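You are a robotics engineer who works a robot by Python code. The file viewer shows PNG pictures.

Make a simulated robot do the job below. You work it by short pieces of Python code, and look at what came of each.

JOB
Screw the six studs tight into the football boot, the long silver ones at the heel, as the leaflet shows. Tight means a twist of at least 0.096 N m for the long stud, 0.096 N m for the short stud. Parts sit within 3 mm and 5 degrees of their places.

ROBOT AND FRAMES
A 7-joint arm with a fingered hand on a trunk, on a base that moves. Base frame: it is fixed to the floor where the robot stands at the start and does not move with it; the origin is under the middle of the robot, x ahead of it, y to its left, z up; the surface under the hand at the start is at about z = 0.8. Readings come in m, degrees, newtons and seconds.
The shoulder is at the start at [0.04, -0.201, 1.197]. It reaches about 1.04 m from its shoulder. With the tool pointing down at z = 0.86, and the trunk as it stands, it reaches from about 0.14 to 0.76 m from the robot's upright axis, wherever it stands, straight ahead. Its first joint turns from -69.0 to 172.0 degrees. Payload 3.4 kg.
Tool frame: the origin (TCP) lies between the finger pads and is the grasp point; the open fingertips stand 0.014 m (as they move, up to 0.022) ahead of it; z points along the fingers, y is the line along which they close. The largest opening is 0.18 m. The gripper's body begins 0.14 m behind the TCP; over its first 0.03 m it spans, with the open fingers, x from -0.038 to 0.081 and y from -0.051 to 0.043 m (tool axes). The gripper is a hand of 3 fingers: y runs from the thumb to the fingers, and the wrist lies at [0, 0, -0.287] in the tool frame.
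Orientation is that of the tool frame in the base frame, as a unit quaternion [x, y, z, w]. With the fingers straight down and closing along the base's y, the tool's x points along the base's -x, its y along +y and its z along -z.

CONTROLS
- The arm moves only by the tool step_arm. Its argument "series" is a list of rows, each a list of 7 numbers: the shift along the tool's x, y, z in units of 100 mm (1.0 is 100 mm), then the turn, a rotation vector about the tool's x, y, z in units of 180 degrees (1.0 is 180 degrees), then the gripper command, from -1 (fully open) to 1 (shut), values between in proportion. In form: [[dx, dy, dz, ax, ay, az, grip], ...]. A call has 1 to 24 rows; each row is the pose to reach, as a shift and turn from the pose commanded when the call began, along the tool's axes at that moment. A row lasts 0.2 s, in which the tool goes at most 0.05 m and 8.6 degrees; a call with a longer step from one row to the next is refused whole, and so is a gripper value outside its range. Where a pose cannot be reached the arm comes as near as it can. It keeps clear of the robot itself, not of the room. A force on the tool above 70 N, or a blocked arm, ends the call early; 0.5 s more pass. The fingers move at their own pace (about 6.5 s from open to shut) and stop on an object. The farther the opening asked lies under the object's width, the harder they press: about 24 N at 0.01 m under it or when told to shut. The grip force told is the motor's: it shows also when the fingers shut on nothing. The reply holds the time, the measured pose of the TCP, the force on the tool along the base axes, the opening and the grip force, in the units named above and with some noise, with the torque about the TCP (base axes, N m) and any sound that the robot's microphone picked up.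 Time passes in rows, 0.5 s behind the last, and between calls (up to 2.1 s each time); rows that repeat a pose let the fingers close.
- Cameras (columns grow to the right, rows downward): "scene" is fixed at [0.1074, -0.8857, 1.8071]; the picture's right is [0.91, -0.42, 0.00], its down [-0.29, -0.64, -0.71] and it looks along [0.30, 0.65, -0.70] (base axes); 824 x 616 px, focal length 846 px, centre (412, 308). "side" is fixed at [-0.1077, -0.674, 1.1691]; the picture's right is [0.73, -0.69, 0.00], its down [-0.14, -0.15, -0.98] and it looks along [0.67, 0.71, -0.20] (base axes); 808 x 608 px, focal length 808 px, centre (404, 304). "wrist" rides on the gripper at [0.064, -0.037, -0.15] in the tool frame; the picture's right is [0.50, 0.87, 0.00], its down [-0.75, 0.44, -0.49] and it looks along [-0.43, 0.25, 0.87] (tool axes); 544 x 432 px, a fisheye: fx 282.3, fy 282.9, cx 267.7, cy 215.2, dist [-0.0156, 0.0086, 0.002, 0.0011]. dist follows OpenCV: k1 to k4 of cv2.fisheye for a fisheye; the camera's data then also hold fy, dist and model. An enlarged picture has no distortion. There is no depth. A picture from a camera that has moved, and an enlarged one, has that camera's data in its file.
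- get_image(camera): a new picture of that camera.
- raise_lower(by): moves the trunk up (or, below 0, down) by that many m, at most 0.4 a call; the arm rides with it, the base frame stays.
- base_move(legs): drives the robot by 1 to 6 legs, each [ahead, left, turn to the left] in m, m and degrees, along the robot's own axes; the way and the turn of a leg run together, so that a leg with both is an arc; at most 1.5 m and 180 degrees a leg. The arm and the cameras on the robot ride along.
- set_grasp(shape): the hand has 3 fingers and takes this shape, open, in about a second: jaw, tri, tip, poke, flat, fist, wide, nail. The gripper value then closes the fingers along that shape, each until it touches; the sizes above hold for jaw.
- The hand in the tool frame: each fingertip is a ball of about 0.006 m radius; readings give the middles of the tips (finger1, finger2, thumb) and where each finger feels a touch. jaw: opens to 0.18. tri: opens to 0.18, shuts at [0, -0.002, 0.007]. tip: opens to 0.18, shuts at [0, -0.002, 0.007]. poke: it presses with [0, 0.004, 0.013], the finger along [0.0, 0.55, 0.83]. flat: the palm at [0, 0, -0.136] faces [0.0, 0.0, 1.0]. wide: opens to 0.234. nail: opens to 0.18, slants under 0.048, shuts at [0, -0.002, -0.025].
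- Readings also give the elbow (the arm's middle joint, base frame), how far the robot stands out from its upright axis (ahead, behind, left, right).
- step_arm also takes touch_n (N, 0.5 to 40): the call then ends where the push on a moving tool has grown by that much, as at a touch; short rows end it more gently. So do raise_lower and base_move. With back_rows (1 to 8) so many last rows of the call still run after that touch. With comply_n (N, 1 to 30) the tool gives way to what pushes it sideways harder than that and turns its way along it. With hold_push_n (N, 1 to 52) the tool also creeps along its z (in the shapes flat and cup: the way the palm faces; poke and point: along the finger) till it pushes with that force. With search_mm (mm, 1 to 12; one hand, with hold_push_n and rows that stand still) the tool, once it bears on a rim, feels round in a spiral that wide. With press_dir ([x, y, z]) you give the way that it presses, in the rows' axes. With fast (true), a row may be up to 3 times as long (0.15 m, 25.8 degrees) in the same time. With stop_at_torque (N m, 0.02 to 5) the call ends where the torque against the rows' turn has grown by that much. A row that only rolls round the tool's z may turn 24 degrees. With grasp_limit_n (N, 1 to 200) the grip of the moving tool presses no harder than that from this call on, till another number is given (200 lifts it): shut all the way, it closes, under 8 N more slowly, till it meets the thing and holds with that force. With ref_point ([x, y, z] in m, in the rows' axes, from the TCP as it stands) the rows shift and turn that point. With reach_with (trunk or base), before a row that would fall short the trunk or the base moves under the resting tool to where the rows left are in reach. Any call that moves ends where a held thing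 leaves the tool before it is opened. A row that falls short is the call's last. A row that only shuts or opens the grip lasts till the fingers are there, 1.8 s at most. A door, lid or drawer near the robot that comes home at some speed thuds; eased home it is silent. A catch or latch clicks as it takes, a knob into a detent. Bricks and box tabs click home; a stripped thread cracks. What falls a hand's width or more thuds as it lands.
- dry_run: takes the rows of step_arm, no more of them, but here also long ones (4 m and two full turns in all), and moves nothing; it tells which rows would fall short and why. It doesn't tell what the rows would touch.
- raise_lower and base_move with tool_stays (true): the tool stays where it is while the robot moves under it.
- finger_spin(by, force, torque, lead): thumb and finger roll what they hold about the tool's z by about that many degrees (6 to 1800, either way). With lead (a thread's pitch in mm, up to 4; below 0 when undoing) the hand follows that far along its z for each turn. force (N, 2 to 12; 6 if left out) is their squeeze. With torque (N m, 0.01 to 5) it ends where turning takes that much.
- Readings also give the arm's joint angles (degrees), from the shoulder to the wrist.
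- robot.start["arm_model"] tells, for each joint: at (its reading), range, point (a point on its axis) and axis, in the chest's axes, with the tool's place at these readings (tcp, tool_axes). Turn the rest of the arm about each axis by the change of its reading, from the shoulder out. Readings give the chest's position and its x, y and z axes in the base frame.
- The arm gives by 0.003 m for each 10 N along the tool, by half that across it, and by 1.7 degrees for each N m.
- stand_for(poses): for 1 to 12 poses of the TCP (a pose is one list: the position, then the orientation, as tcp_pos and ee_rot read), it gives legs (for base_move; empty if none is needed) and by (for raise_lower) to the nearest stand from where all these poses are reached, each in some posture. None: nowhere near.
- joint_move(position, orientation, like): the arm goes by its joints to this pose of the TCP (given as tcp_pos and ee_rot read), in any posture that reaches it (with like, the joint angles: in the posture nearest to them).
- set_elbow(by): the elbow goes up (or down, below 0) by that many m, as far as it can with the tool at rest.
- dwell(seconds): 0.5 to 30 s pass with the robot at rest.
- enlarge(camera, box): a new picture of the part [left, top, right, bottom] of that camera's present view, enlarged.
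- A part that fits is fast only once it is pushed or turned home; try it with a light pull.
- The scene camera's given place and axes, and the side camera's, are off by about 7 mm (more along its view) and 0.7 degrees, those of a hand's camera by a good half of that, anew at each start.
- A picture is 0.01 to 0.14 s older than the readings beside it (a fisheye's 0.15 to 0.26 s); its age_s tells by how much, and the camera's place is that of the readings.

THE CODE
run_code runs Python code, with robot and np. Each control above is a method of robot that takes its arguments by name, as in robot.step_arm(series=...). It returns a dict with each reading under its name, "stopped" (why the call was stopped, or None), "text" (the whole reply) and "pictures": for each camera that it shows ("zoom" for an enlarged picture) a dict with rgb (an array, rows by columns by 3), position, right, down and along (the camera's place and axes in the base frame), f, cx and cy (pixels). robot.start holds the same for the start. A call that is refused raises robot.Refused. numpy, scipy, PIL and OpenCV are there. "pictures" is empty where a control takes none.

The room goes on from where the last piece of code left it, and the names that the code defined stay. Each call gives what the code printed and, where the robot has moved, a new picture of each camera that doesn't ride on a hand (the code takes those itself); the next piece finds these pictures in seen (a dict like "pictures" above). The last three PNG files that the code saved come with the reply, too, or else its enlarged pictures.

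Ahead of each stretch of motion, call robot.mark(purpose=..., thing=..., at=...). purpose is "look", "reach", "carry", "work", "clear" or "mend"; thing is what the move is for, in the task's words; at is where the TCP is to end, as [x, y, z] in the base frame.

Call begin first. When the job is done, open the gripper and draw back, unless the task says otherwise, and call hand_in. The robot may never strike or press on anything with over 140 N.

Request:
begin()

```text
The code runs in /workdir/runs/start0.
clock: 0.0
tcp_pos: [0.3922, -0.1638, 1.2109]
ee_rot: [0.0, 1.0, 0.002, 0.0]
ft_force: [-0.6, 0.2, 0.8]
moment: [0.02, -0.02, -0.01]
grip_width: 0.18
grasp_force: 0.0
shape: jaw
fingertips: [[0.0831, 0.0477, 0.0071], [-0.0826, 0.0473, 0.0071], [-0.0005, -0.0955, 0.0072]]
joint angles: [-5.3, 147.1, 29.0, 107.3, -33.6, 82.4, 123.7]
elbow: [0.1219, -0.3957, 1.5191]
trunk travel left (down, up): [-0.304, 0.238]
robot x, y, heading: [-0.0006, -0.0034, -0.1]
stands out: [0.485, 0.255, 0.236, 0.487]
chest position: [0.0229, -0.0044, 1.1975]
chest axes: [[0.9975, 0.0003, -0.0703], [0.0, 1.0, 0.004], [0.0703, -0.0039, 0.9975]]
at 0 s; pictures: scene, side
```

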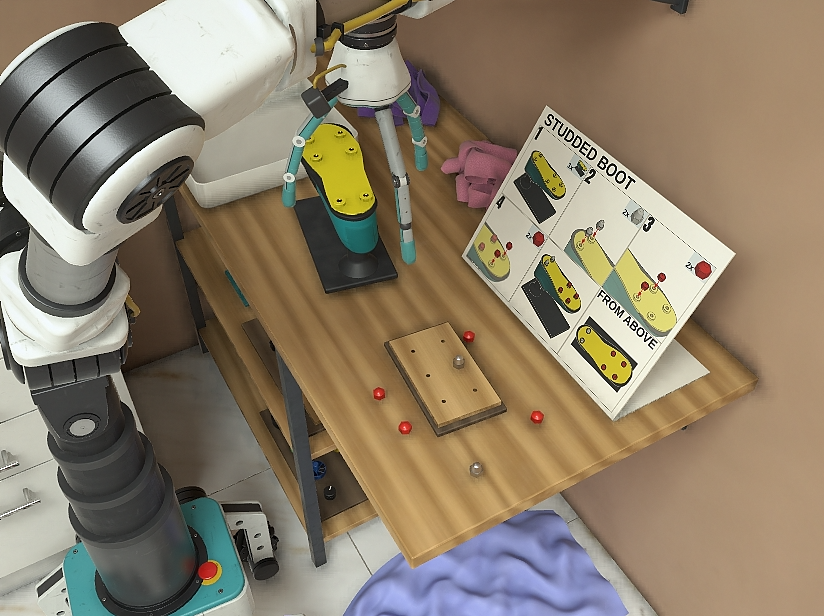

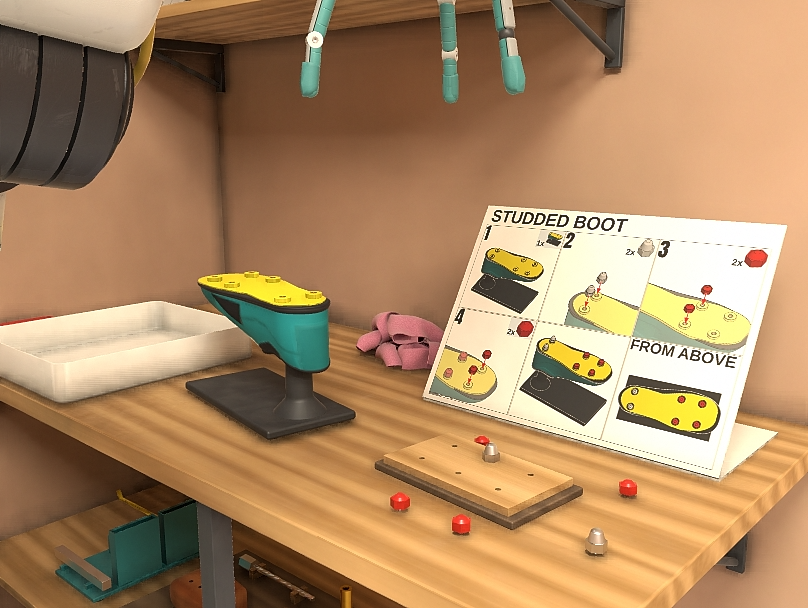

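```python
print(robot.start.keys())
print(robot.start['arm_model'])
from PIL import Image
def sv(p,n):
    Image.fromarray(p['rgb']).save(n)
a=robot.enlarge(camera='side',box=[410,190,800,490]); sv(a['pictures']['zoom'],'a.png')
b=robot.enlarge(camera='side',box=[360,410,660,580]); sv(b['pictures']['zoom'],'b.png')
c=robot.enlarge(camera='side',box=[180,240,360,375]); sv(c['pictures']['zoom'],'c.png')
print({k:v for k,v in a['pictures']['zoom'].items() if k!='rgb'}, a['pictures']['zoom']['rgb'].shape)
print(a['text'])
```

```text
dict_keys(['stopped', 'text', 'clock', 'tcp_pos', 'ee_rot', 'ft_force', 'moment', 'grip_width', 'grasp_force', 'shape', 'fingertips', 'joint angles', 'elbow', 'trunk travel left (down, up)', 'robot x, y, heading', 'stands out', 'chest position', 'chest axes', 'pictures', 'arm_model'])
{'at': [-5.28, 147.12, 28.96, 107.32, -33.58, 82.4, 123.68], 'range': [[-66.0, 170.0], [-23.0, 147.0], [-147.0, 147.0], [2.0, 144.0], [-164.0, 164.0], [-115.0, 115.0], [-172.0, 172.0]], 'point': [[0.0174, -0.1213, 0.0009], [0.0173, -0.1962, 0.0012], [0.026, -0.2585, 0.098], [0.0751, -0.3908, 0.3297], [0.1805, -0.341, 0.3485], [0.3448, -0.1532, 0.3271], [0.3487, -0.1535, 0.2722]], 'axis': [[-0.0003, -1.0, 0.0039], [-0.996, 0.0006, 0.0898], [0.0753, -0.5396, 0.8385], [-0.4393, 0.737, 0.5137], [0.8322, 0.5493, -0.0763], [-0.5532, 0.8319, -0.0446], [0.0713, -0.0061, -0.9974]], 'slides': [False, False, False, False, False, False, False], 'tcp': [0.3653, -0.1549, 0.0406], 'tool_axes': [[-0.9975, -0.0004, -0.0713], [0.0, 1.0, -0.0061], [0.0713, -0.0061, -0.9974]]}
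{'position': array([-0.1077, -0.674 ,  1.1691]), 'right': array([ 0.7269, -0.6867,  0.    ]), 'down': array([-0.1372, -0.1453, -0.9798]), 'along': array([ 0.6729,  0.7123, -0.1998]), 'f': 1637.1, 'cx': -3.4, 'cy': 231.0, 'age_s': 0.102} (608, 808, 3)
2.03 times; it has an f, cx and cy of its own
at 0 s; pictures: a.png, b.png, c.png
```

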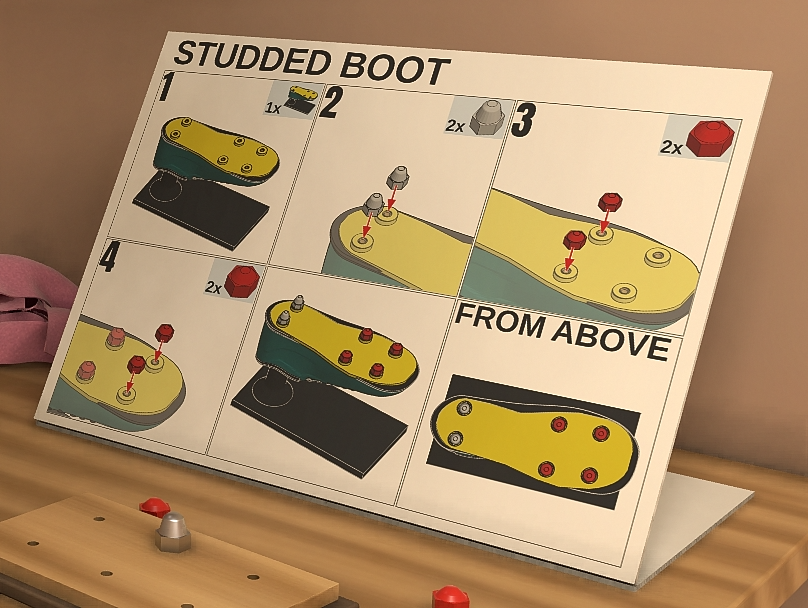

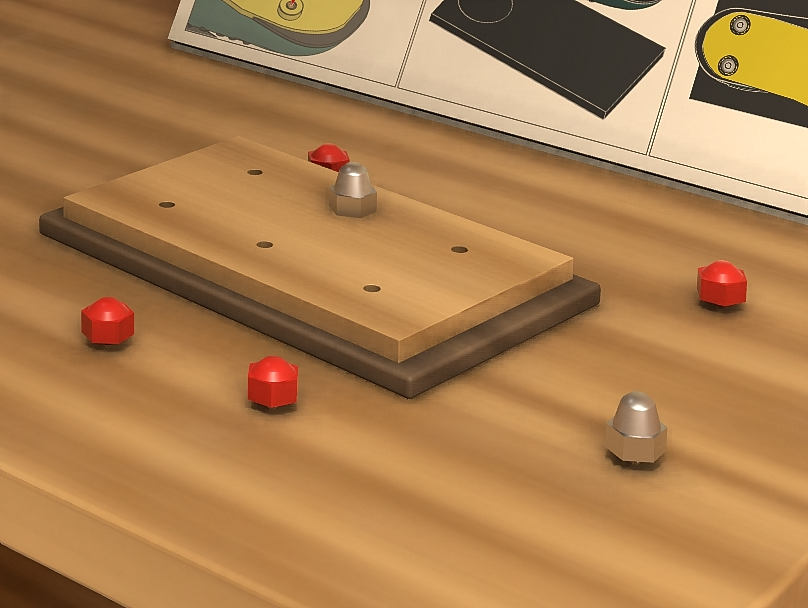

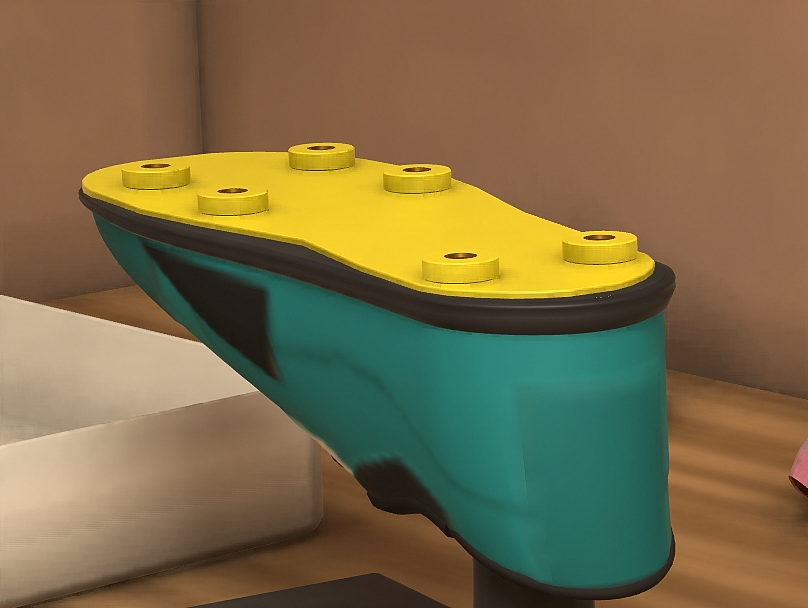

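```python
Z={}
def zoom(name,cam,box):
    r=robot.enlarge(camera=cam,box=box); p=r['pictures']['zoom']; Z[name]=p; sv(p,name+'.png'); return p
Z['side_boot']=c['pictures']['zoom']; Z['side_studs']=b['pictures']['zoom']
zoom('sc_boot','scene',[270,112,420,224])
zoom('sc_studs','scene',[340,310,580,490])
w=robot.get_image(camera='wrist'); W0=w['pictures']['wrist']; sv(W0,'w.png'); print({k:v for k,v in W0.items() if k!='rgb'})
```

```text
{'position': array([ 0.3298, -0.2021,  1.3598]), 'right': array([-0.5   ,  0.866 ,  0.0016]), 'down': array([0.7542, 0.4344, 0.4924]), 'along': array([ 0.4257,  0.2473, -0.8704]), 'f': 282.3, 'cx': 267.7, 'cy': 215.2, 'fy': 282.9, 'dist': array([-0.0156,  0.0086,  0.002 ,  0.0011]), 'model': 'fisheye', 'age_s': 0.211}
at 0 s; pictures: sc_boot.png, sc_studs.png, w.png
```

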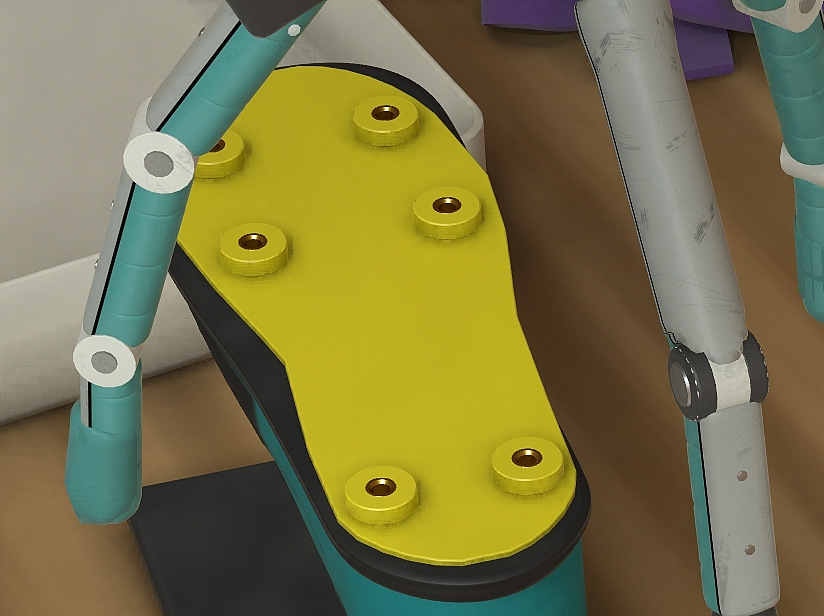

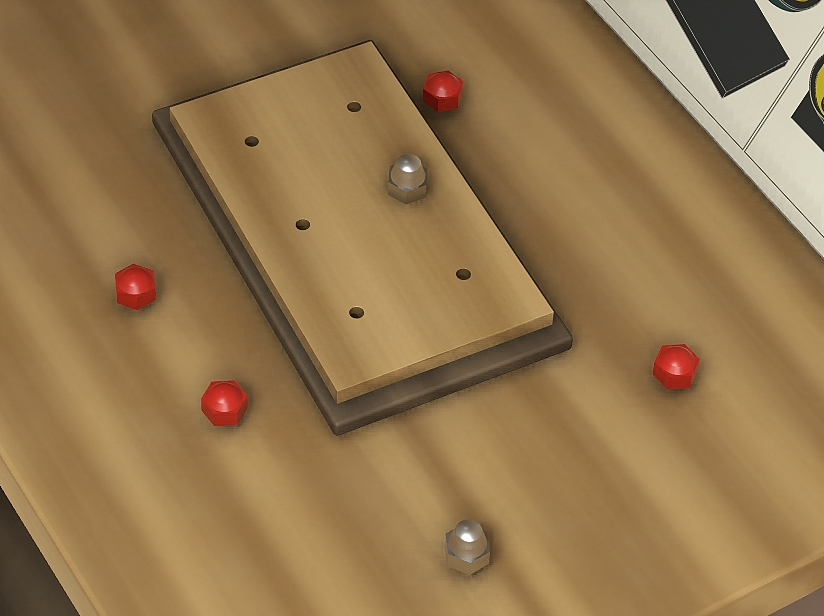

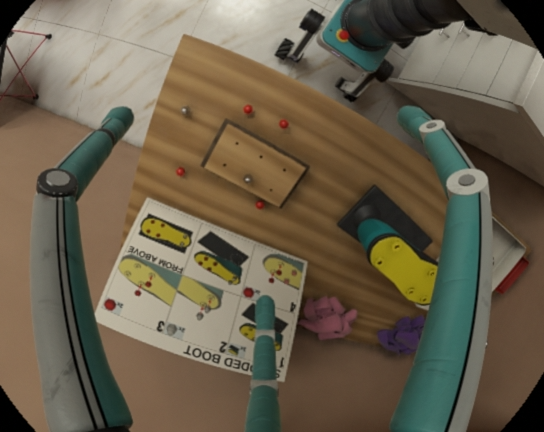

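```python
zoom('s1','side',[540,470,660,560])
zoom('s2','side',[375,425,515,545])
zoom('w_studs','wrist',[160,90,320,220])
print({k:v for k,v in Z['w_studs'].items() if k!='rgb'})
```

```text
{'position': array([ 0.3298, -0.2021,  1.3598]), 'right': array([-0.5   ,  0.866 ,  0.0016]), 'down': array([0.7542, 0.4344, 0.4924]), 'along': array([ 0.4257,  0.2473, -0.8704]), 'f': 855.4, 'cx': 371.4, 'cy': 479.5, 'age_s': 0.211}
at 0 s; pictures: s1.png, s2.png, w_studs.png
```

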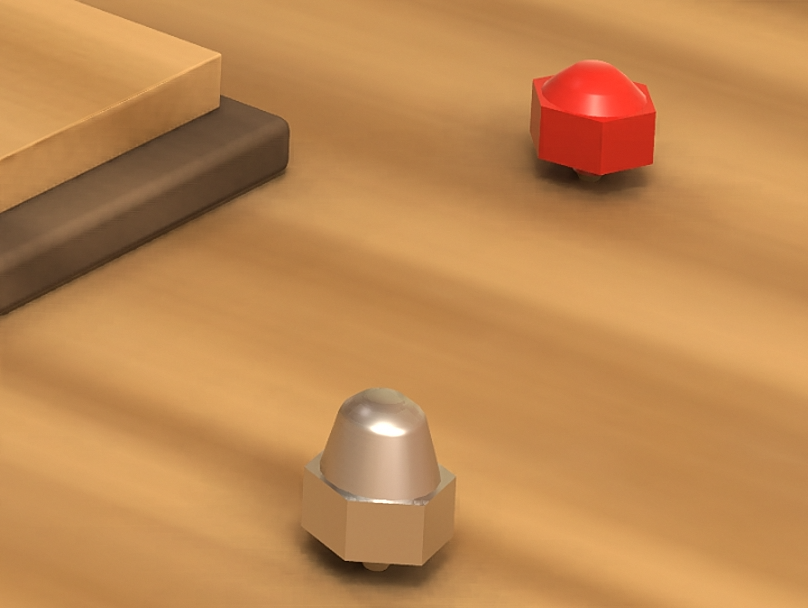

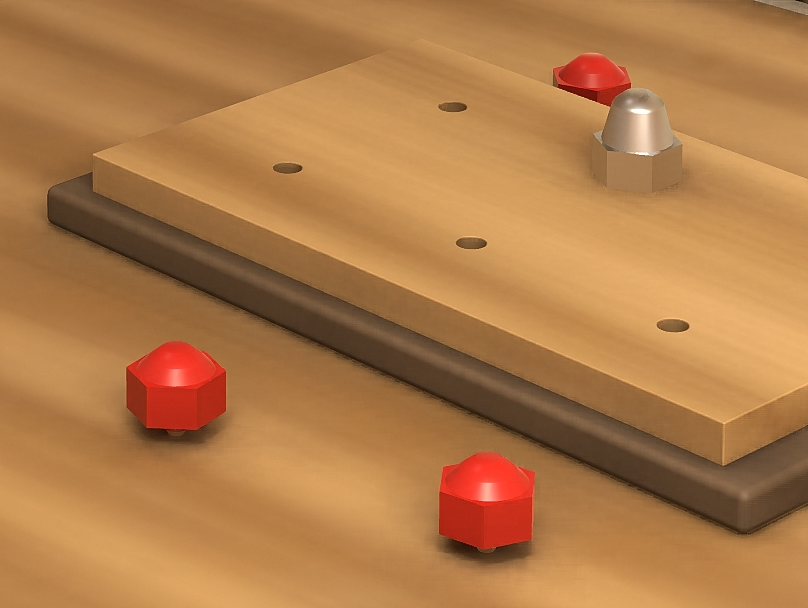

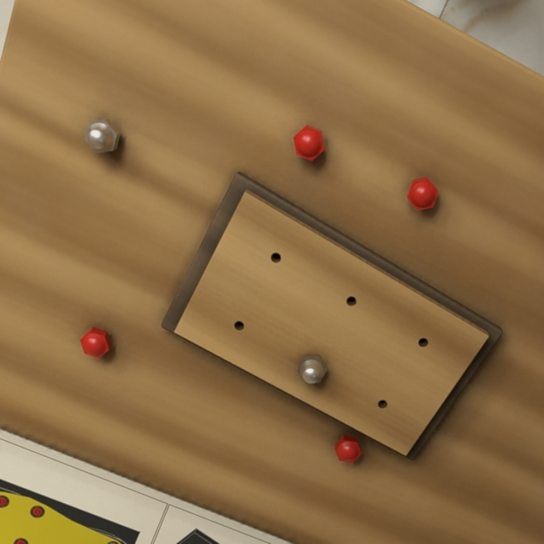

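```python
zoom('w_boot','wrist',[340,210,460,310])
zoom('side_tips','side',[280,0,540,130])
zoom('sc_tips','scene',[260,120,460,280])
print({k:v for k,v in Z['w_boot'].items() if k!='rgb'})
```

```text
{'position': array([ 0.3298, -0.2021,  1.3598]), 'right': array([-0.5   ,  0.866 ,  0.0016]), 'down': array([0.7542, 0.4344, 0.4924]), 'along': array([ 0.4257,  0.2473, -0.8704]), 'f': 911.7, 'cx': -239.1, 'cy': 89.3, 'age_s': 0.211}
at 0 s; pictures: w_boot.png, side_tips.png, sc_tips.png
```

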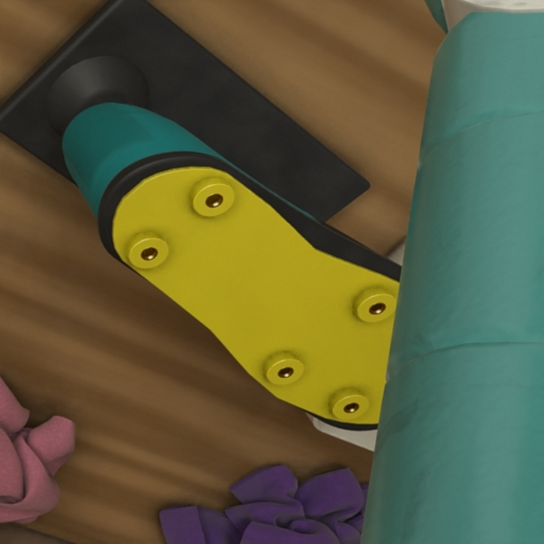

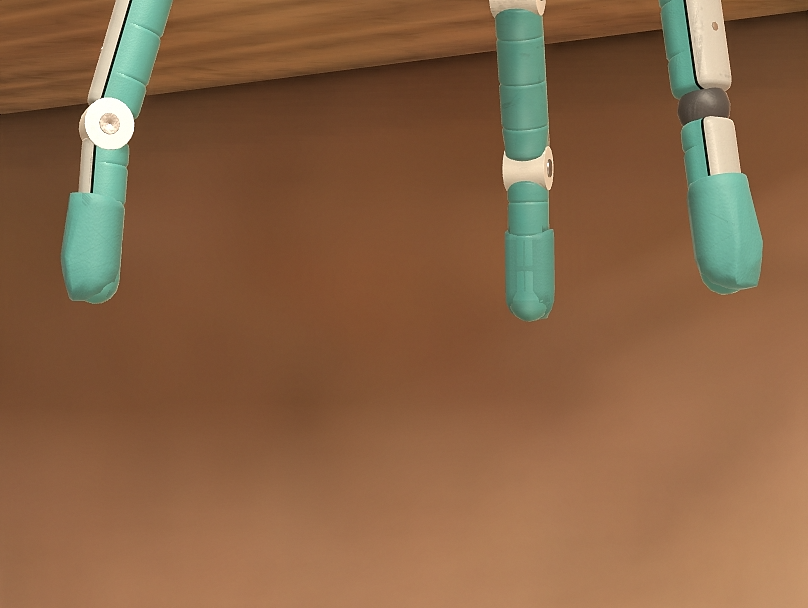

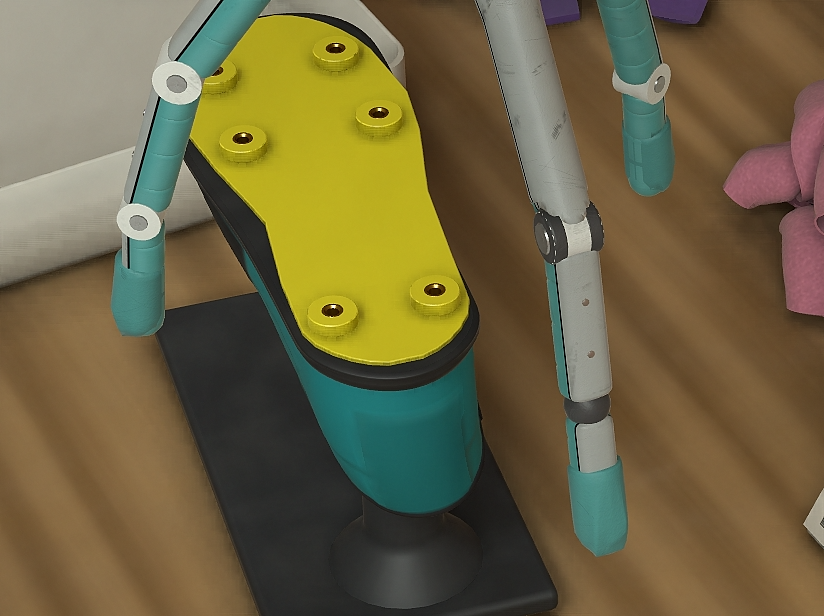

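```python
from scipy.spatial.transform import Rotation as Rot
from scipy.optimize import least_squares
np.set_printoptions(precision=4,suppress=True,linewidth=160)
S=robot.start
def Rof(r): return Rot.from_quat(r['ee_rot']).as_matrix()
for n in Z:
    Z[n]['cam']='side' if abs(Z[n]['position'][0]+0.1077)<1e-3 else ('scene' if abs(Z[n]['position'][2]-1.8071)<1e-3 else 'wrist')
CAL={'side':np.zeros(6),'scene':np.zeros(6),'wrist':np.zeros(6)}
def campose(p,cal=None):
    cal=(cal or CAL)[p['cam']]
    R=np.array([p['right'],p['down'],p['along']]).T
    U,_,Vt=np.linalg.svd(R); R=U@Vt
    return np.array(p['position'])+R@cal[:3], R@Rot.from_rotvec(cal[3:]).as_matrix()
def proj(p,X,cal=None):
    o,R=campose(p,cal); q=(np.asarray(X)-o)@R
    return np.stack([p['cx']+p['f']*q[...,0]/q[...,2],p['cy']+p['f']*q[...,1]/q[...,2]],-1)
def ray(p,uv,cal=None):
    o,R=campose(p,cal); d=R@np.array([(uv[0]-p['cx'])/p['f'],(uv[1]-p['cy'])/p['f'],1]); return o,d/np.linalg.norm(d)
def onz(p,uv,z):
    o,d=ray(p,uv); return o+d*(z-o[2])/d[2]
def tri(obs):
    A=np.zeros((3,3));b=np.zeros(3)
    for n,uv in obs:
        o,d=ray(Z[n],uv); M=np.eye(3)-np.outer(d,d); A+=M;b+=M@o
    return np.linalg.solve(A,b)
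OBS={}
def add(n,d):
    for k,v in d.items(): OBS.setdefault(k,[]).append((n,np.array(v,float)))
add('side_boot',dict(H1=(460.5,255.5),H2=(600,236.5),M1=(233,190.5),M2=(417,169),T1=(155.5,166),T2=(321,147.5)))
add('sc_boot',dict(H1=(380.5,487.5),H2=(526.5,458.5),M1=(253,241.5),M2=(446.5,205),T2=(385,113),T1=(210.5,144)))
add('w_boot',dict(H1=(214.5,200.5),H2=(149,253.5),M1=(377,308.5),M2=(286,372),T2=(352,407)))
add('sc_studs',dict(B1=(251.5,141.5),B2=(303,224.5),B3=(356.5,312.5),B4=(354,107),B6=(463.5,274),C1=(170,106),C2=(371,42),C3=(553,313),C4=(337,392)))
add('side_studs',dict(B1=(166.5,204.5),B2=(264.5,244.5),B3=(372,288.5),B4=(255,172),B6=(459.5,249.5),C1=(64,198),C3=(573,259),C4=(399,341)))
add('w_studs',dict(B1=(423,342.5),B2=(351,301),B3=(276,257.5),B4=(382.5,404),B6=(239,325.5),C1=(488,337),C2=(407,456),C3=(174,331),C4=(246,191)))
tips=np.array(S['tcp_pos'])+np.array(S['fingertips'])@Rof(S).T
FIX=[('side_tips',tips[0],(97,278),4),('side_tips',tips[1],(529,298),4),('side_tips',tips[2],(724,266),4),
     ('sc_tips',tips[0],(141,314),4),('sc_tips',tips[1],(648,177),4),('sc_tips',tips[2],(598,528),4)]
for n,X,uv,s in FIX: print(n,proj(Z[n],X),uv)
P={k:tri(v) for k,v in OBS.items()}
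def BA():
    global CAL,P
    ks=list(OBS); cs=list(CAL)
    def un(x): return {c:x[6*i:6*i+6] for i,c in enumerate(cs)},{k:x[18+3*i:21+3*i] for i,k in enumerate(ks)}
    def f(x):
        cal,pp=un(x); r=[]
        for c in cs:
            s=0.55 if c=='wrist' else 1
            r+=list(cal[c]/(s*np.array([.005,.005,.008,.008,.008,.008])))
        for k in ks:
            for n,uv in OBS[k]: r+=list((proj(Z[n],pp[k],cal)-uv)/0.8)
        for n,X,uv,s in FIX: r+=list((proj(Z[n],X,cal)-np.array(uv))/s)
        return np.array(r)
    x0=np.concatenate([CAL[c] for c in cs]+[P[k] if k in P else tri(OBS[k]) for k in ks])
    s=least_squares(f,x0,x_scale=0.001); CAL,P=un(s.x); cov=np.linalg.inv(s.jac.T@s.jac); sd=np.sqrt(np.diag(cov))
    print('cost',s.cost,len(s.fun),len(x0))
    for i,c in enumerate(cs): print(c,CAL[c],sd[6*i:6*i+6])
    for i,k in enumerate(ks): print(k,P[k],sd[18+3*i:21+3*i])
    return s
s=BA()
for n,X,uv,_ in FIX: print(n,proj(Z[n],X),uv)
```

```text
side_tips [ 85.4649 299.4959] (97, 278)
side_tips [515.6339 318.4586] (529, 298)
side_tips [702.3955 292.5472] (724, 266)
sc_tips [155.9632 329.7739] (141, 314)
sc_tips [654.2666 196.3444] (648, 177)
sc_tips [605.8171 540.366 ] (598, 528)
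cost 8.504583636817765 116 63
side [-0.0043  0.0041  0.0072 -0.0001  0.0003  0.0016] [0.0022 0.0027 0.0032 0.0037 0.003  0.0035]
scene [ 0.0009 -0.0009  0.0063 -0.0054  0.001   0.0049] [0.003  0.0031 0.0044 0.0031 0.003  0.0031]
wrist [ 0.0022  0.0011  0.0036 -0.      0.0017 -0.0036] [0.0015 0.0017 0.0015 0.0031 0.003  0.0029]
H1 [0.4572 0.1482 0.9733] [0.0017 0.0028 0.0019]
H2 [0.5008 0.1425 0.9737] [0.0019 0.0029 0.002 ]
M1 [0.4666 0.2803 0.9735] [0.0021 0.0039 0.0023]
M2 [0.5281 0.2728 0.9738] [0.0023 0.004  0.0024]
T1 [0.4731 0.3366 0.9735] [0.0023 0.0044 0.0025]
T2 [0.5295 0.3292 0.9738] [0.0025 0.0046 0.0026]
B1 [ 0.4866 -0.0675  0.8174] [0.0019 0.0021 0.0025]
B2 [ 0.4863 -0.1227  0.8173] [0.0018 0.002  0.0024]
B3 [ 0.4858 -0.1778  0.8171] [0.0018 0.0018 0.0024]
B4 [ 0.5389 -0.0682  0.8176] [0.0021 0.0022 0.0025]
B6 [ 0.538  -0.1783  0.8172] [0.002  0.0019 0.0025]
C1 [ 0.4619 -0.0316  0.817 ] [0.0018 0.0023 0.0025]
C2 [ 0.5662 -0.0314  0.8148] [0.0022 0.0024 0.0028]
C3 [ 0.5631 -0.2139  0.8169] [0.0021 0.0019 0.0025]
C4 [ 0.4592 -0.2125  0.8168] [0.0018 0.0018 0.0023]
side_tips [ 96.8294 277.2763] (97, 278)
side_tips [529.1481 298.9853] (529, 298)
side_tips [721.9035 267.6395] (724, 266)
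sc_tips [144.2661 314.8117] (141, 314)
sc_tips [645.676  177.9195] (648, 177)
sc_tips [598.2197 524.9503] (598, 528)
at 0 s; pictures: none, as the robot has not moved
```

```python
zoom('c1','scene',[455,395,575,485])
zoom('c2','scene',[355,370,455,445])
zoom('c3','scene',[420,315,510,382])
```

```text
at 0 s; pictures: c1.png, c2.png, c3.png
```

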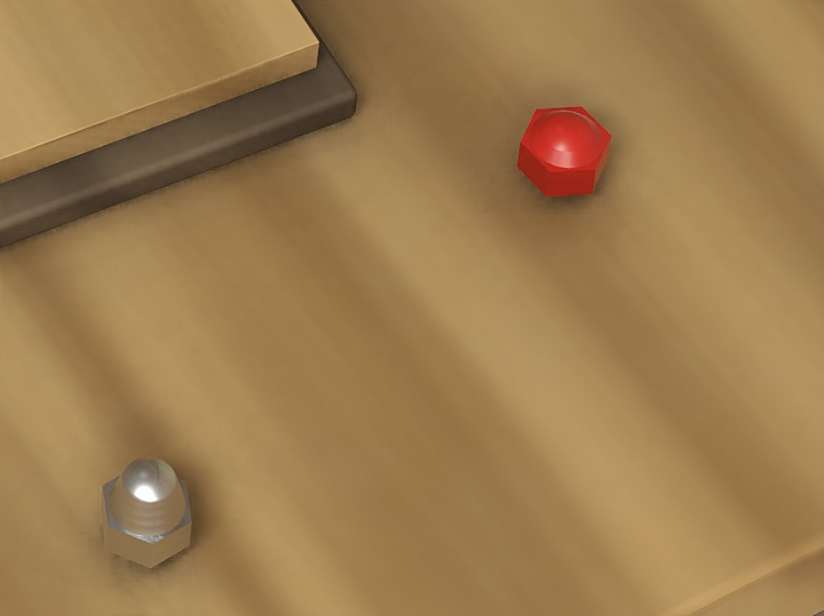

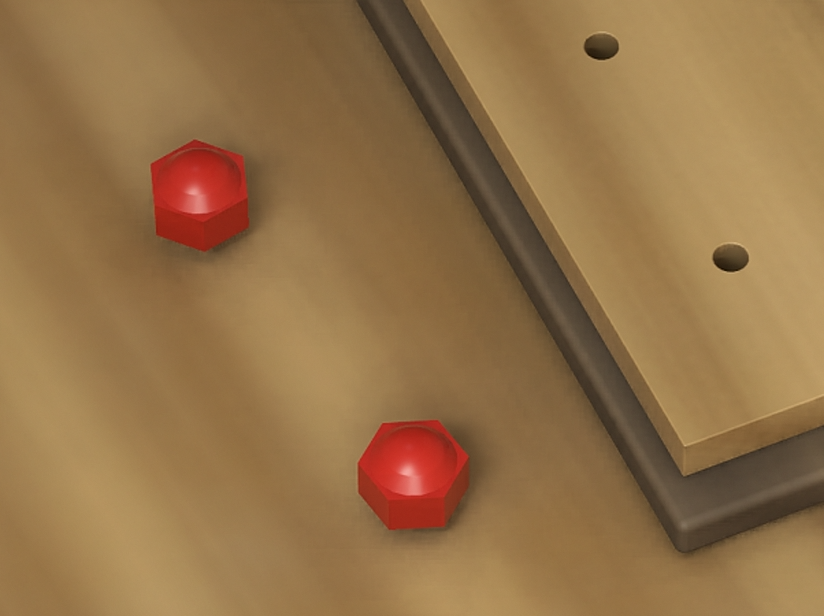

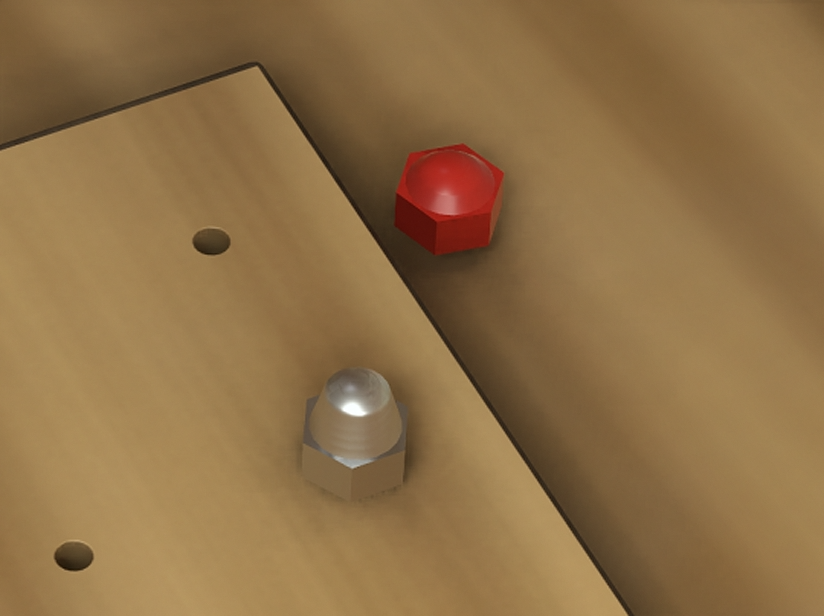

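```python
HV={
'SB':[('s1','t',[(303,468),(346,501),(425,504),(456,475)]),('s1','b',[(301,528),(345,561),(422,565),(454,533)]),
      ('c1','t',[(102,486),(105,525),(151,543),(191,521),(187,481)]),('c1','b',[(106,551),(151,568),(190,546)])],
'RC':[('s1','t',[(532,79),(540,108),(602,122),(656,110),(648,85)]),('s1','b',[(531,130),(538,159),(601,175),(653,163)]),
      ('c1','t',[(536,109),(582,106),(612,136),(595,169),(548,172),(520,142)]),('c1','b',[(517,167),(546,197),(592,194)])],
'RA':[('s2','t',[(126,367),(147,388),(198,390),(226,372)]),('s2','b',[(128,407),(148,428),(198,430),(226,411)]),
      ('c2','t',[(150,164),(195,139),(244,156),(248,198),(203,223),(154,206)]),('c2','b',[(156,235),(204,251),(249,227)])],
'RB':[('s2','t',[(439,495),(484,506),(533,497),(535,474),(444,472)]),('s2','b',[(439,535),(484,548),(532,539)]),
      ('c2','t',[(382,422),(437,419),(469,456),(445,497),(389,500),(358,462)]),('c2','b',[(358,492),(389,529),(444,527),(468,486)])],
'RD':[('s2','t',[(554,69),(553,84),(598,92),(631,83)]),
      ('c3','t',[(411,153),(464,143),(505,173),(492,213),(437,222),(396,193)]),('c3','b',[(395,225),(436,255),(489,245)])],
'SA':[('s2','t',[(592,138),(607,154),(652,157),(682,144)]),('s2','b',[(591,173),(606,189),(651,192),(681,179)]),
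      ('c3','t',[(307,399),(303,442),(352,469),(405,450),(408,406)]),('c3','b',[(302,475),(351,502),(404,483)])]}
def hexv(x,y,z,r,a):
    t=a+np.arange(6)*np.pi/3
    return np.stack([x+r*np.cos(t),y+r*np.sin(t),np.full(6,z)],1)
ST={}
def fitstuds():
  for k,ob in HV.items():
    n,_,pts=[o for o in ob if o[0][0]=='c' and o[1]=='t'][0]
    c0=tri([(o[0],np.mean(o[2],0)) for o in ob if o[1]=='t'])
    def f(x):
        r=[]
        for n,tb,pts in ob:
            uv=proj(Z[n],hexv(x[0],x[1],x[2] if tb=='t' else x[3],x[4],x[5]))
            for p in pts:
                d=uv-np.array(p); r+=list(d[np.argmin((d**2).sum(1))])
        return np.array(r)
    best=min([least_squares(f,[c0[0],c0[1],c0[2],c0[2]-.009,.011,a],x_scale=[1e-3]*5+[.1]) for a in np.arange(0,1.05,.15)],key=lambda s:s.cost)
    x=best.x; ST[k]=x
    print(k,x[:5],'flat normals at',round((np.degrees(x[5])+30)%60,1),'rms',np.sqrt((best.fun**2).mean()).round(2))
fitstuds()
# heights along axis
def zat(n,k,v):
    zs=np.arange(.78,.86,.0001); uv=proj(Z[n],np.stack([np.full_like(zs,ST[k][0]),np.full_like(zs,ST[k][1]),zs],1)); return zs[np.argmin(abs(uv[:,1]-v))]
print('SB top',zat('s1','SB',396),'shaft bottom',zat('s1','SB',565))
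print('RC top',zat('s1','RC',65),'shaft bottom',zat('s1','RC',176))
for k in ST: print(k,proj(Z['w_studs'],[ST[k][0],ST[k][1],ST[k][2]]))
print('boss dia',np.linalg.norm(onz(Z['sc_boot'],(345,490),.9735)-onz(Z['sc_boot'],(416,490),.9735)),'hole',np.linalg.norm(onz(Z['sc_boot'],(365,488),.9735)-onz(Z['sc_boot'],(396,488),.9735)))
# leaflet corners
Z['sc0']=dict(S['pictures']['scene'],cam='scene');Z['si0']=dict(S['pictures']['side'],cam='side')
for a_,b_ in [((547,106),(488,206)),((735,254),(787,225)),((615,419),(719,478)),((462,257),(423,397))]: print(tri([('sc0',a_),('si0',b_)]))
print('shelf bracket', tri([('sc0',(680,12)),('si0',(612,70))]))
```

```text
Traceback (most recent call last):
  File "code7", line 21, in fitstuds
    c0=tri([(o[0],np.mean(o[2],0)) for o in ob if o[1]=='t'])
  File "code5", line 24, in tri
    o,d=ray(Z[n],uv); M=np.eye(3)-np.outer(d,d); A+=M;b+=M@o
        ~~~^^^^^^^^^
  File "code5", line 18, in ray
    o,R=campose(p,cal); d=R@np.array([(uv[0]-p['cx'])/p['f'],(uv[1]-p['cy'])/p['f'],1]); return o,d/np.linalg.norm(d)
        ~~~~~~~^^^^^^^
  File "code5", line 10, in campose
    cal=(cal or CAL)[p['cam']]
                     ~^^^^^^^
KeyError: 'cam'
at 0 s; pictures: none, as the robot has not moved
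```

```python
def zoom(name,cam,box,save=True):
    r=robot.enlarge(camera=cam,box=[int(round(b)) for b in box]); p=r['pictures']['zoom']; p['cam']=cam; Z[name]=p
    if save: sv(p,name+'.png')
    return p
for n in ['c1','c2','c3']: Z[n]['cam']='scene'
fitstuds()
def zat(n,k,v):
    zs=np.arange(.78,.86,.0001); uv=proj(Z[n],np.stack([np.full_like(zs,ST[k][0]),np.full_like(zs,ST[k][1]),zs],1)); return zs[np.argmin(abs(uv[:,1]-v))]
print('SB top',zat('s1','SB',396),'shaft bottom',zat('s1','SB',565))
print('RC top',zat('s1','RC',65),'shaft bottom',zat('s1','RC',176))
for k in ST: print(k,proj(Z['w_studs'],[ST[k][0],ST[k][1],ST[k][2]]))
print('boss dia',np.linalg.norm(onz(Z['sc_boot'],(345,490),.9735)-onz(Z['sc_boot'],(416,490),.9735)),'hole',np.linalg.norm(onz(Z['sc_boot'],(365,488),.9735)-onz(Z['sc_boot'],(396,488),.9735)))
Z['sc0']=dict(S['pictures']['scene'],cam='scene');Z['si0']=dict(S['pictures']['side'],cam='side')
for a_,b_ in [((547,106),(488,206)),((735,254),(787,225)),((615,419),(719,478)),((462,257),(423,397))]: print(tri([('sc0',a_),('si0',b_)]))
print('shelf bracket', tri([('sc0',(680,12)),('si0',(612,70))]))
```

```text
SB [ 0.4752 -0.3009  0.8125  0.8039  0.01  ] flat normals at 39.2 rms 1.06
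RC [ 0.6007 -0.2565  0.8128  0.8042  0.0099] flat normals at 9.0 rms 0.83
RA [ 0.4069 -0.1171  0.8125  0.8041  0.0099] flat normals at 41.2 rms 0.55
RB [ 0.4162 -0.1916  0.8121  0.8038  0.0099] flat normals at 9.5 rms 1.09
RD [ 0.5854 -0.0693  0.8127  0.8043  0.01  ] flat normals at 18.4 rms 1.1
SA [ 0.5389 -0.1226  0.8253  0.8171  0.0099] flat normals at 30.0 rms 0.9
SB top 0.8232999999999953 shaft bottom 0.798899999999998
RC top 0.8177999999999959 shaft bottom 0.7994999999999979
SB [100.631  136.6191]
RC [ 93.8347 344.7127]
RA [422.9764 194.6049]
RB [309.1731 143.6521]
RD [347.9771 451.573 ]
SA [312.2653 371.1375]
boss dia 0.020630886461395263 hole 0.009012331375382699
[0.8168 0.1261 1.0653]
[ 0.8493 -0.2954  1.0665]
[ 0.7063 -0.3044  0.8026]
[0.6657 0.1114 0.8054]
shelf bracket [ 0.9303 -0.004   1.2591]
at 0 s; pictures: none, as the robot has not moved
```

```python
R0=np.diag([-1.,1,-1])
def Rt(yaw): return Rot.from_euler('z',yaw,degrees=True).as_matrix()@R0
def quat(yaw): return list(Rot.from_matrix(Rt(yaw)).as_quat())
YAW=dict(SA=0,SB=9,RC=-21,RA=11,RB=-20,RD=-18)
poses=[[ST[k][0],ST[k][1],ST[k][3]+.013]+quat(YAW[k]) for k in ST]+[[P[k][0],P[k][1],1.02]+quat(0) for k in ['H1','H2','M1','M2','T1','T2']]
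r=robot.stand_for(poses=[[float(v) for v in p] for p in poses]); print(r['text'])
def row(p0,Rm0,p,Rm,g):
    return [float(v) for v in list(Rm0.T@(np.array(p)-p0)/0.1)+list(Rot.from_matrix(Rm0.T@Rm).as_rotvec()/np.pi)+[g]]
p0=np.array(S['tcp_pos']);Rm0=Rof(S)
for k in ['H1','H2','M2','T1','T2']:
  for z in [.985,1.04]:
    r=robot.dry_run(series=[row(p0,Rm0,[P[k][0],P[k][1],z],Rt(0),-1)]); print(k,z,r['text'])
for k in ST:
    r=robot.dry_run(series=[row(p0,Rm0,[ST[k][0],ST[k][1],.815],Rt(YAW[k]),-1)]); print(k,r['text'])
print(r.keys()); print(w.keys())
```

```text
legs: [[0.075, 0.0, 0.0], [0.0, 0.0, 15.0]]
by: 0.0
H1 0.985 would fall short: row 1 (row 1: joint 2 at its end (1 is at the shoulder); short by 0.236 m and 0.0 degrees; another posture of the arm reaches the last pose; with reach_with the robot looks for a place from which the rows are in reach)
fingertips at the last pose, as now bent (base frame): [[0.373, 0.196, 0.977], [0.539, 0.196, 0.977], [0.457, 0.052, 0.978]]
H1 1.04 would fall short: row 1 (row 1: joint 2 at its end (1 is at the shoulder); short by 0.223 m and 0.0 degrees; another posture of the arm reaches the last pose; with reach_with the robot looks for a place from which the rows are in reach)
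fingertips at the last pose, as now bent (base frame): [[0.373, 0.196, 1.032], [0.539, 0.196, 1.032], [0.457, 0.052, 1.033]]
H2 0.985 would fall short: row 1 (row 1: joint 2 at its end (1 is at the shoulder); short by 0.242 m and 0.0 degrees; another posture of the arm reaches the last pose; with reach_with the robot looks for a place from which the rows are in reach)
fingertips at the last pose, as now bent (base frame): [[0.417, 0.19, 0.977], [0.583, 0.19, 0.977], [0.5, 0.046, 0.978]]
H2 1.04 would fall short: row 1 (row 1: joint 2 at its end (1 is at the shoulder); short by 0.229 m and 0.0 degrees; another posture of the arm reaches the last pose; with reach_with the robot looks for a place from which the rows are in reach)
fingertips at the last pose, as now bent (base frame): [[0.417, 0.191, 1.032], [0.583, 0.191, 1.032], [0.5, 0.047, 1.033]]
M2 0.985 would fall short: row 1 (row 1: joint 2 at its end (1 is at the shoulder); short by 0.373 m and 0.0 degrees; another posture of the arm reaches the last pose; with reach_with the robot looks for a place from which the rows are in reach)
fingertips at the last pose, as now bent (base frame): [[0.444, 0.321, 0.977], [0.61, 0.321, 0.977], [0.527, 0.177, 0.977]]
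M2 1.04 would fall short: row 1 (row 1: joint 2 at its end (1 is at the shoulder); short by 0.361 m and 0.0 degrees; another posture of the arm reaches the last pose; with reach_with the robot looks for a place from which the rows are in reach)
fingertips at the last pose, as now bent (base frame): [[0.444, 0.321, 1.032], [0.61, 0.321, 1.032], [0.527, 0.177, 1.032]]
T1 0.985 would fall short: row 1 (row 1: joint 2 at its end (1 is at the shoulder); short by 0.421 m and 0.0 degrees; another posture of the arm reaches the last pose; with reach_with the robot looks for a place from which the rows are in reach)
fingertips at the last pose, as now bent (base frame): [[0.389, 0.384, 0.977], [0.555, 0.385, 0.977], [0.472, 0.24, 0.977]]
T1 1.04 would fall short: row 1 (row 1: joint 2 at its end (1 is at the shoulder); short by 0.409 m and 0.0 degrees; no clear posture reaches the last pose from here; it does with the base 0.1 m ahead and 0.0 to the left; it does with the tool turned by [11.0, 11.0, 0.0] degrees about the base axes; with reach_with the robot looks for a place from which the rows are in reach)
fingertips at the last pose, as now bent (base frame): [[0.389, 0.385, 1.032], [0.555, 0.385, 1.032], [0.472, 0.241, 1.032]]
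T2 0.985 would fall short: row 1 (row 1: joint 2 at its end (1 is at the shoulder); short by 0.427 m and 0.0 degrees; no clear posture reaches the last pose from here; it does with the base 0.1 m ahead and 0.0 to the left; it does with the tool turned by [15.0, 0.0, 0.0] degrees about the base axes; with reach_with the robot looks for a place from which the rows are in reach)
fingertips at the last pose, as now bent (base frame): [[0.446, 0.377, 0.977], [0.612, 0.377, 0.977], [0.529, 0.233, 0.977]]
T2 1.04 would fall short: row 1 (row 1: joint 2 at its end (1 is at the shoulder); short by 0.415 m and 0.0 degrees; no clear posture reaches the last pose from here; it does with the base 0.1 m ahead and 0.0 to the left; it does with the tool turned by [15.0, 0.0, 0.0] degrees about the base axes; with reach_with the robot looks for a place from which the rows are in reach)
fingertips at the last pose, as now bent (base frame): [[0.446, 0.377, 1.032], [0.612, 0.377, 1.032], [0.529, 0.233, 1.032]]
SB every row is in reach
fingertips at the last pose, as now bent (base frame): [[0.385, -0.267, 0.809], [0.549, -0.241, 0.809], [0.49, -0.396, 0.809]]
RC every row is in reach
fingertips at the last pose, as now bent (base frame): [[0.54, -0.183, 0.808], [0.695, -0.242, 0.809], [0.566, -0.347, 0.809]]
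RA every row is in reach
fingertips at the last pose, as now bent (base frame): [[0.316, -0.087, 0.808], [0.479, -0.055, 0.808], [0.425, -0.212, 0.808]]
RB every row is in reach
fingertips at the last pose, as now bent (base frame): [[0.354, -0.119, 0.808], [0.51, -0.176, 0.808], [0.383, -0.283, 0.809]]
RD would fall short: row 1 (row 1: joint 1, 2 at its end (1 is at the shoulder); short by 0.109 m and 5.0 degrees; another posture of the arm reaches the last pose; with reach_with the robot looks for a place from which the rows are in reach)
fingertips at the last pose, as now bent (base frame): [[0.521, 0.001, 0.808], [0.678, -0.05, 0.808], [0.555, -0.161, 0.808]]
SA would fall short: row 1 (row 1: joint 1, 2 at its end (1 is at the shoulder); short by 0.02 m and 0.0 degrees; another posture of the arm reaches the last pose; with reach_with the robot looks for a place from which the rows are in reach)
fingertips at the last pose, as now bent (base frame): [[0.455, -0.075, 0.808], [0.621, -0.075, 0.808], [0.538, -0.219, 0.808]]
dict_keys(['stopped', 'text', 'would fall short', 'fingertips at the last pose, as now bent (base frame)', 'pictures'])
dict_keys(['stopped', 'text', 'taken', 'pictures'])
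at 0 s; pictures: scene, side
```

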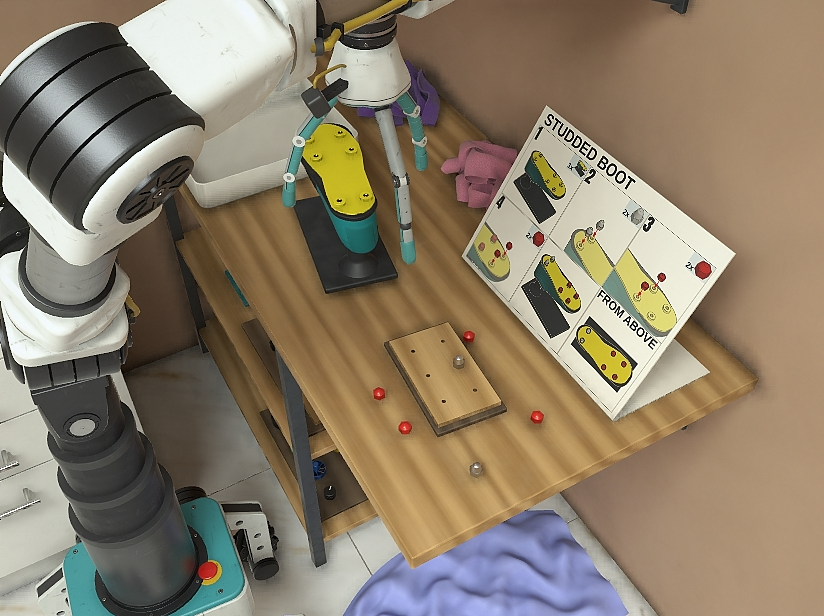

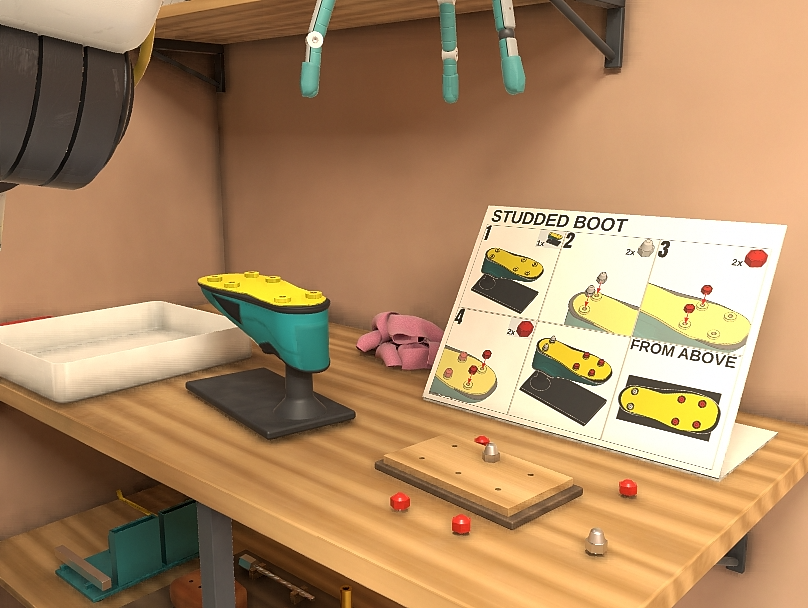

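```python
AM=S['arm_model']; q0=np.array(AM['at']); RNG=np.array(AM['range']); PT=np.array(AM['point']); AX=np.array(AM['axis']); AX/=np.linalg.norm(AX,axis=1)[:,None]
def rod(a,t):
    K=np.array([[0,-a[2],a[1]],[a[2],0,-a[0]],[-a[1],a[0],0]]); return np.eye(3)+np.sin(t)*K+(1-np.cos(t))*K@K
def fk(q):
    R=np.eye(3);t=np.zeros(3);pts=[]
    for i in range(7):
        pts.append(R@PT[i]+t)
        Ri=rod(AX[i],np.radians(q[i]-q0[i])); t=t+R@(PT[i]-Ri@PT[i]); R=R@Ri
    return R@np.array(AM['tcp'])+t, R@np.array(AM['tool_axes']).T, np.array(pts)
Rc0=np.array(S['chest axes']).T; pc0=np.array(S['chest position'])
p,R,pts=fk(q0); print(Rc0@p+pc0, Rc0@R, pts@Rc0.T+pc0)
sc=Z['sc0']
for nm,uv,z in [('cab corner',(143,432),0),('cab2',(0,560),0),('leg near',(320,566),0),('leg far',(205,352),0),('table corner',(414,555),.8),('table far',(172,185),.8),('table back',(758,378),.8),('wheel',(265,575),0.0),('wheel2',(195,495),0.05),('cloth',(345,610),0),('cloth2',(400,555),0)]: print(nm,onz(sc,uv,z))
zoom('w_base','wrist',[260,0,544,170]); zoom('sc_base','scene',[0,300,420,616])
```

```text
[ 0.3901 -0.1593  1.2117] [[-1.     -0.0004  0.001 ]
 [-0.0004  1.     -0.0022]
 [-0.001  -0.0021 -0.9999]] [[ 0.0403 -0.1257  1.1967]
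 [ 0.0402 -0.2006  1.1967]
 [ 0.0557 -0.2633  1.2924]
 [ 0.121  -0.3965  1.5195]
 [ 0.2274 -0.3467  1.5311]
 [ 0.3898 -0.1588  1.4989]
 [ 0.3899 -0.1589  1.4439]]
cab corner [0.0315 0.648  0.    ]
cab2 [-0.3505  0.4191  0.    ]
leg near [0.3205 0.09   0.    ]
leg far [ 0.2549  0.858  -0.    ]
table corner [ 0.3436 -0.378   0.8   ]
table far [0.2487 0.5502 0.8   ]
table back [ 0.9545 -0.3302  0.8   ]
wheel [0.198  0.1222 0.    ]
wheel2 [0.1068 0.3645 0.05  ]
cloth [ 0.3336 -0.0335  0.    ]
cloth2 [0.4999 0.0373 0.    ]
at 0 s; pictures: w_base.png, sc_base.png
```

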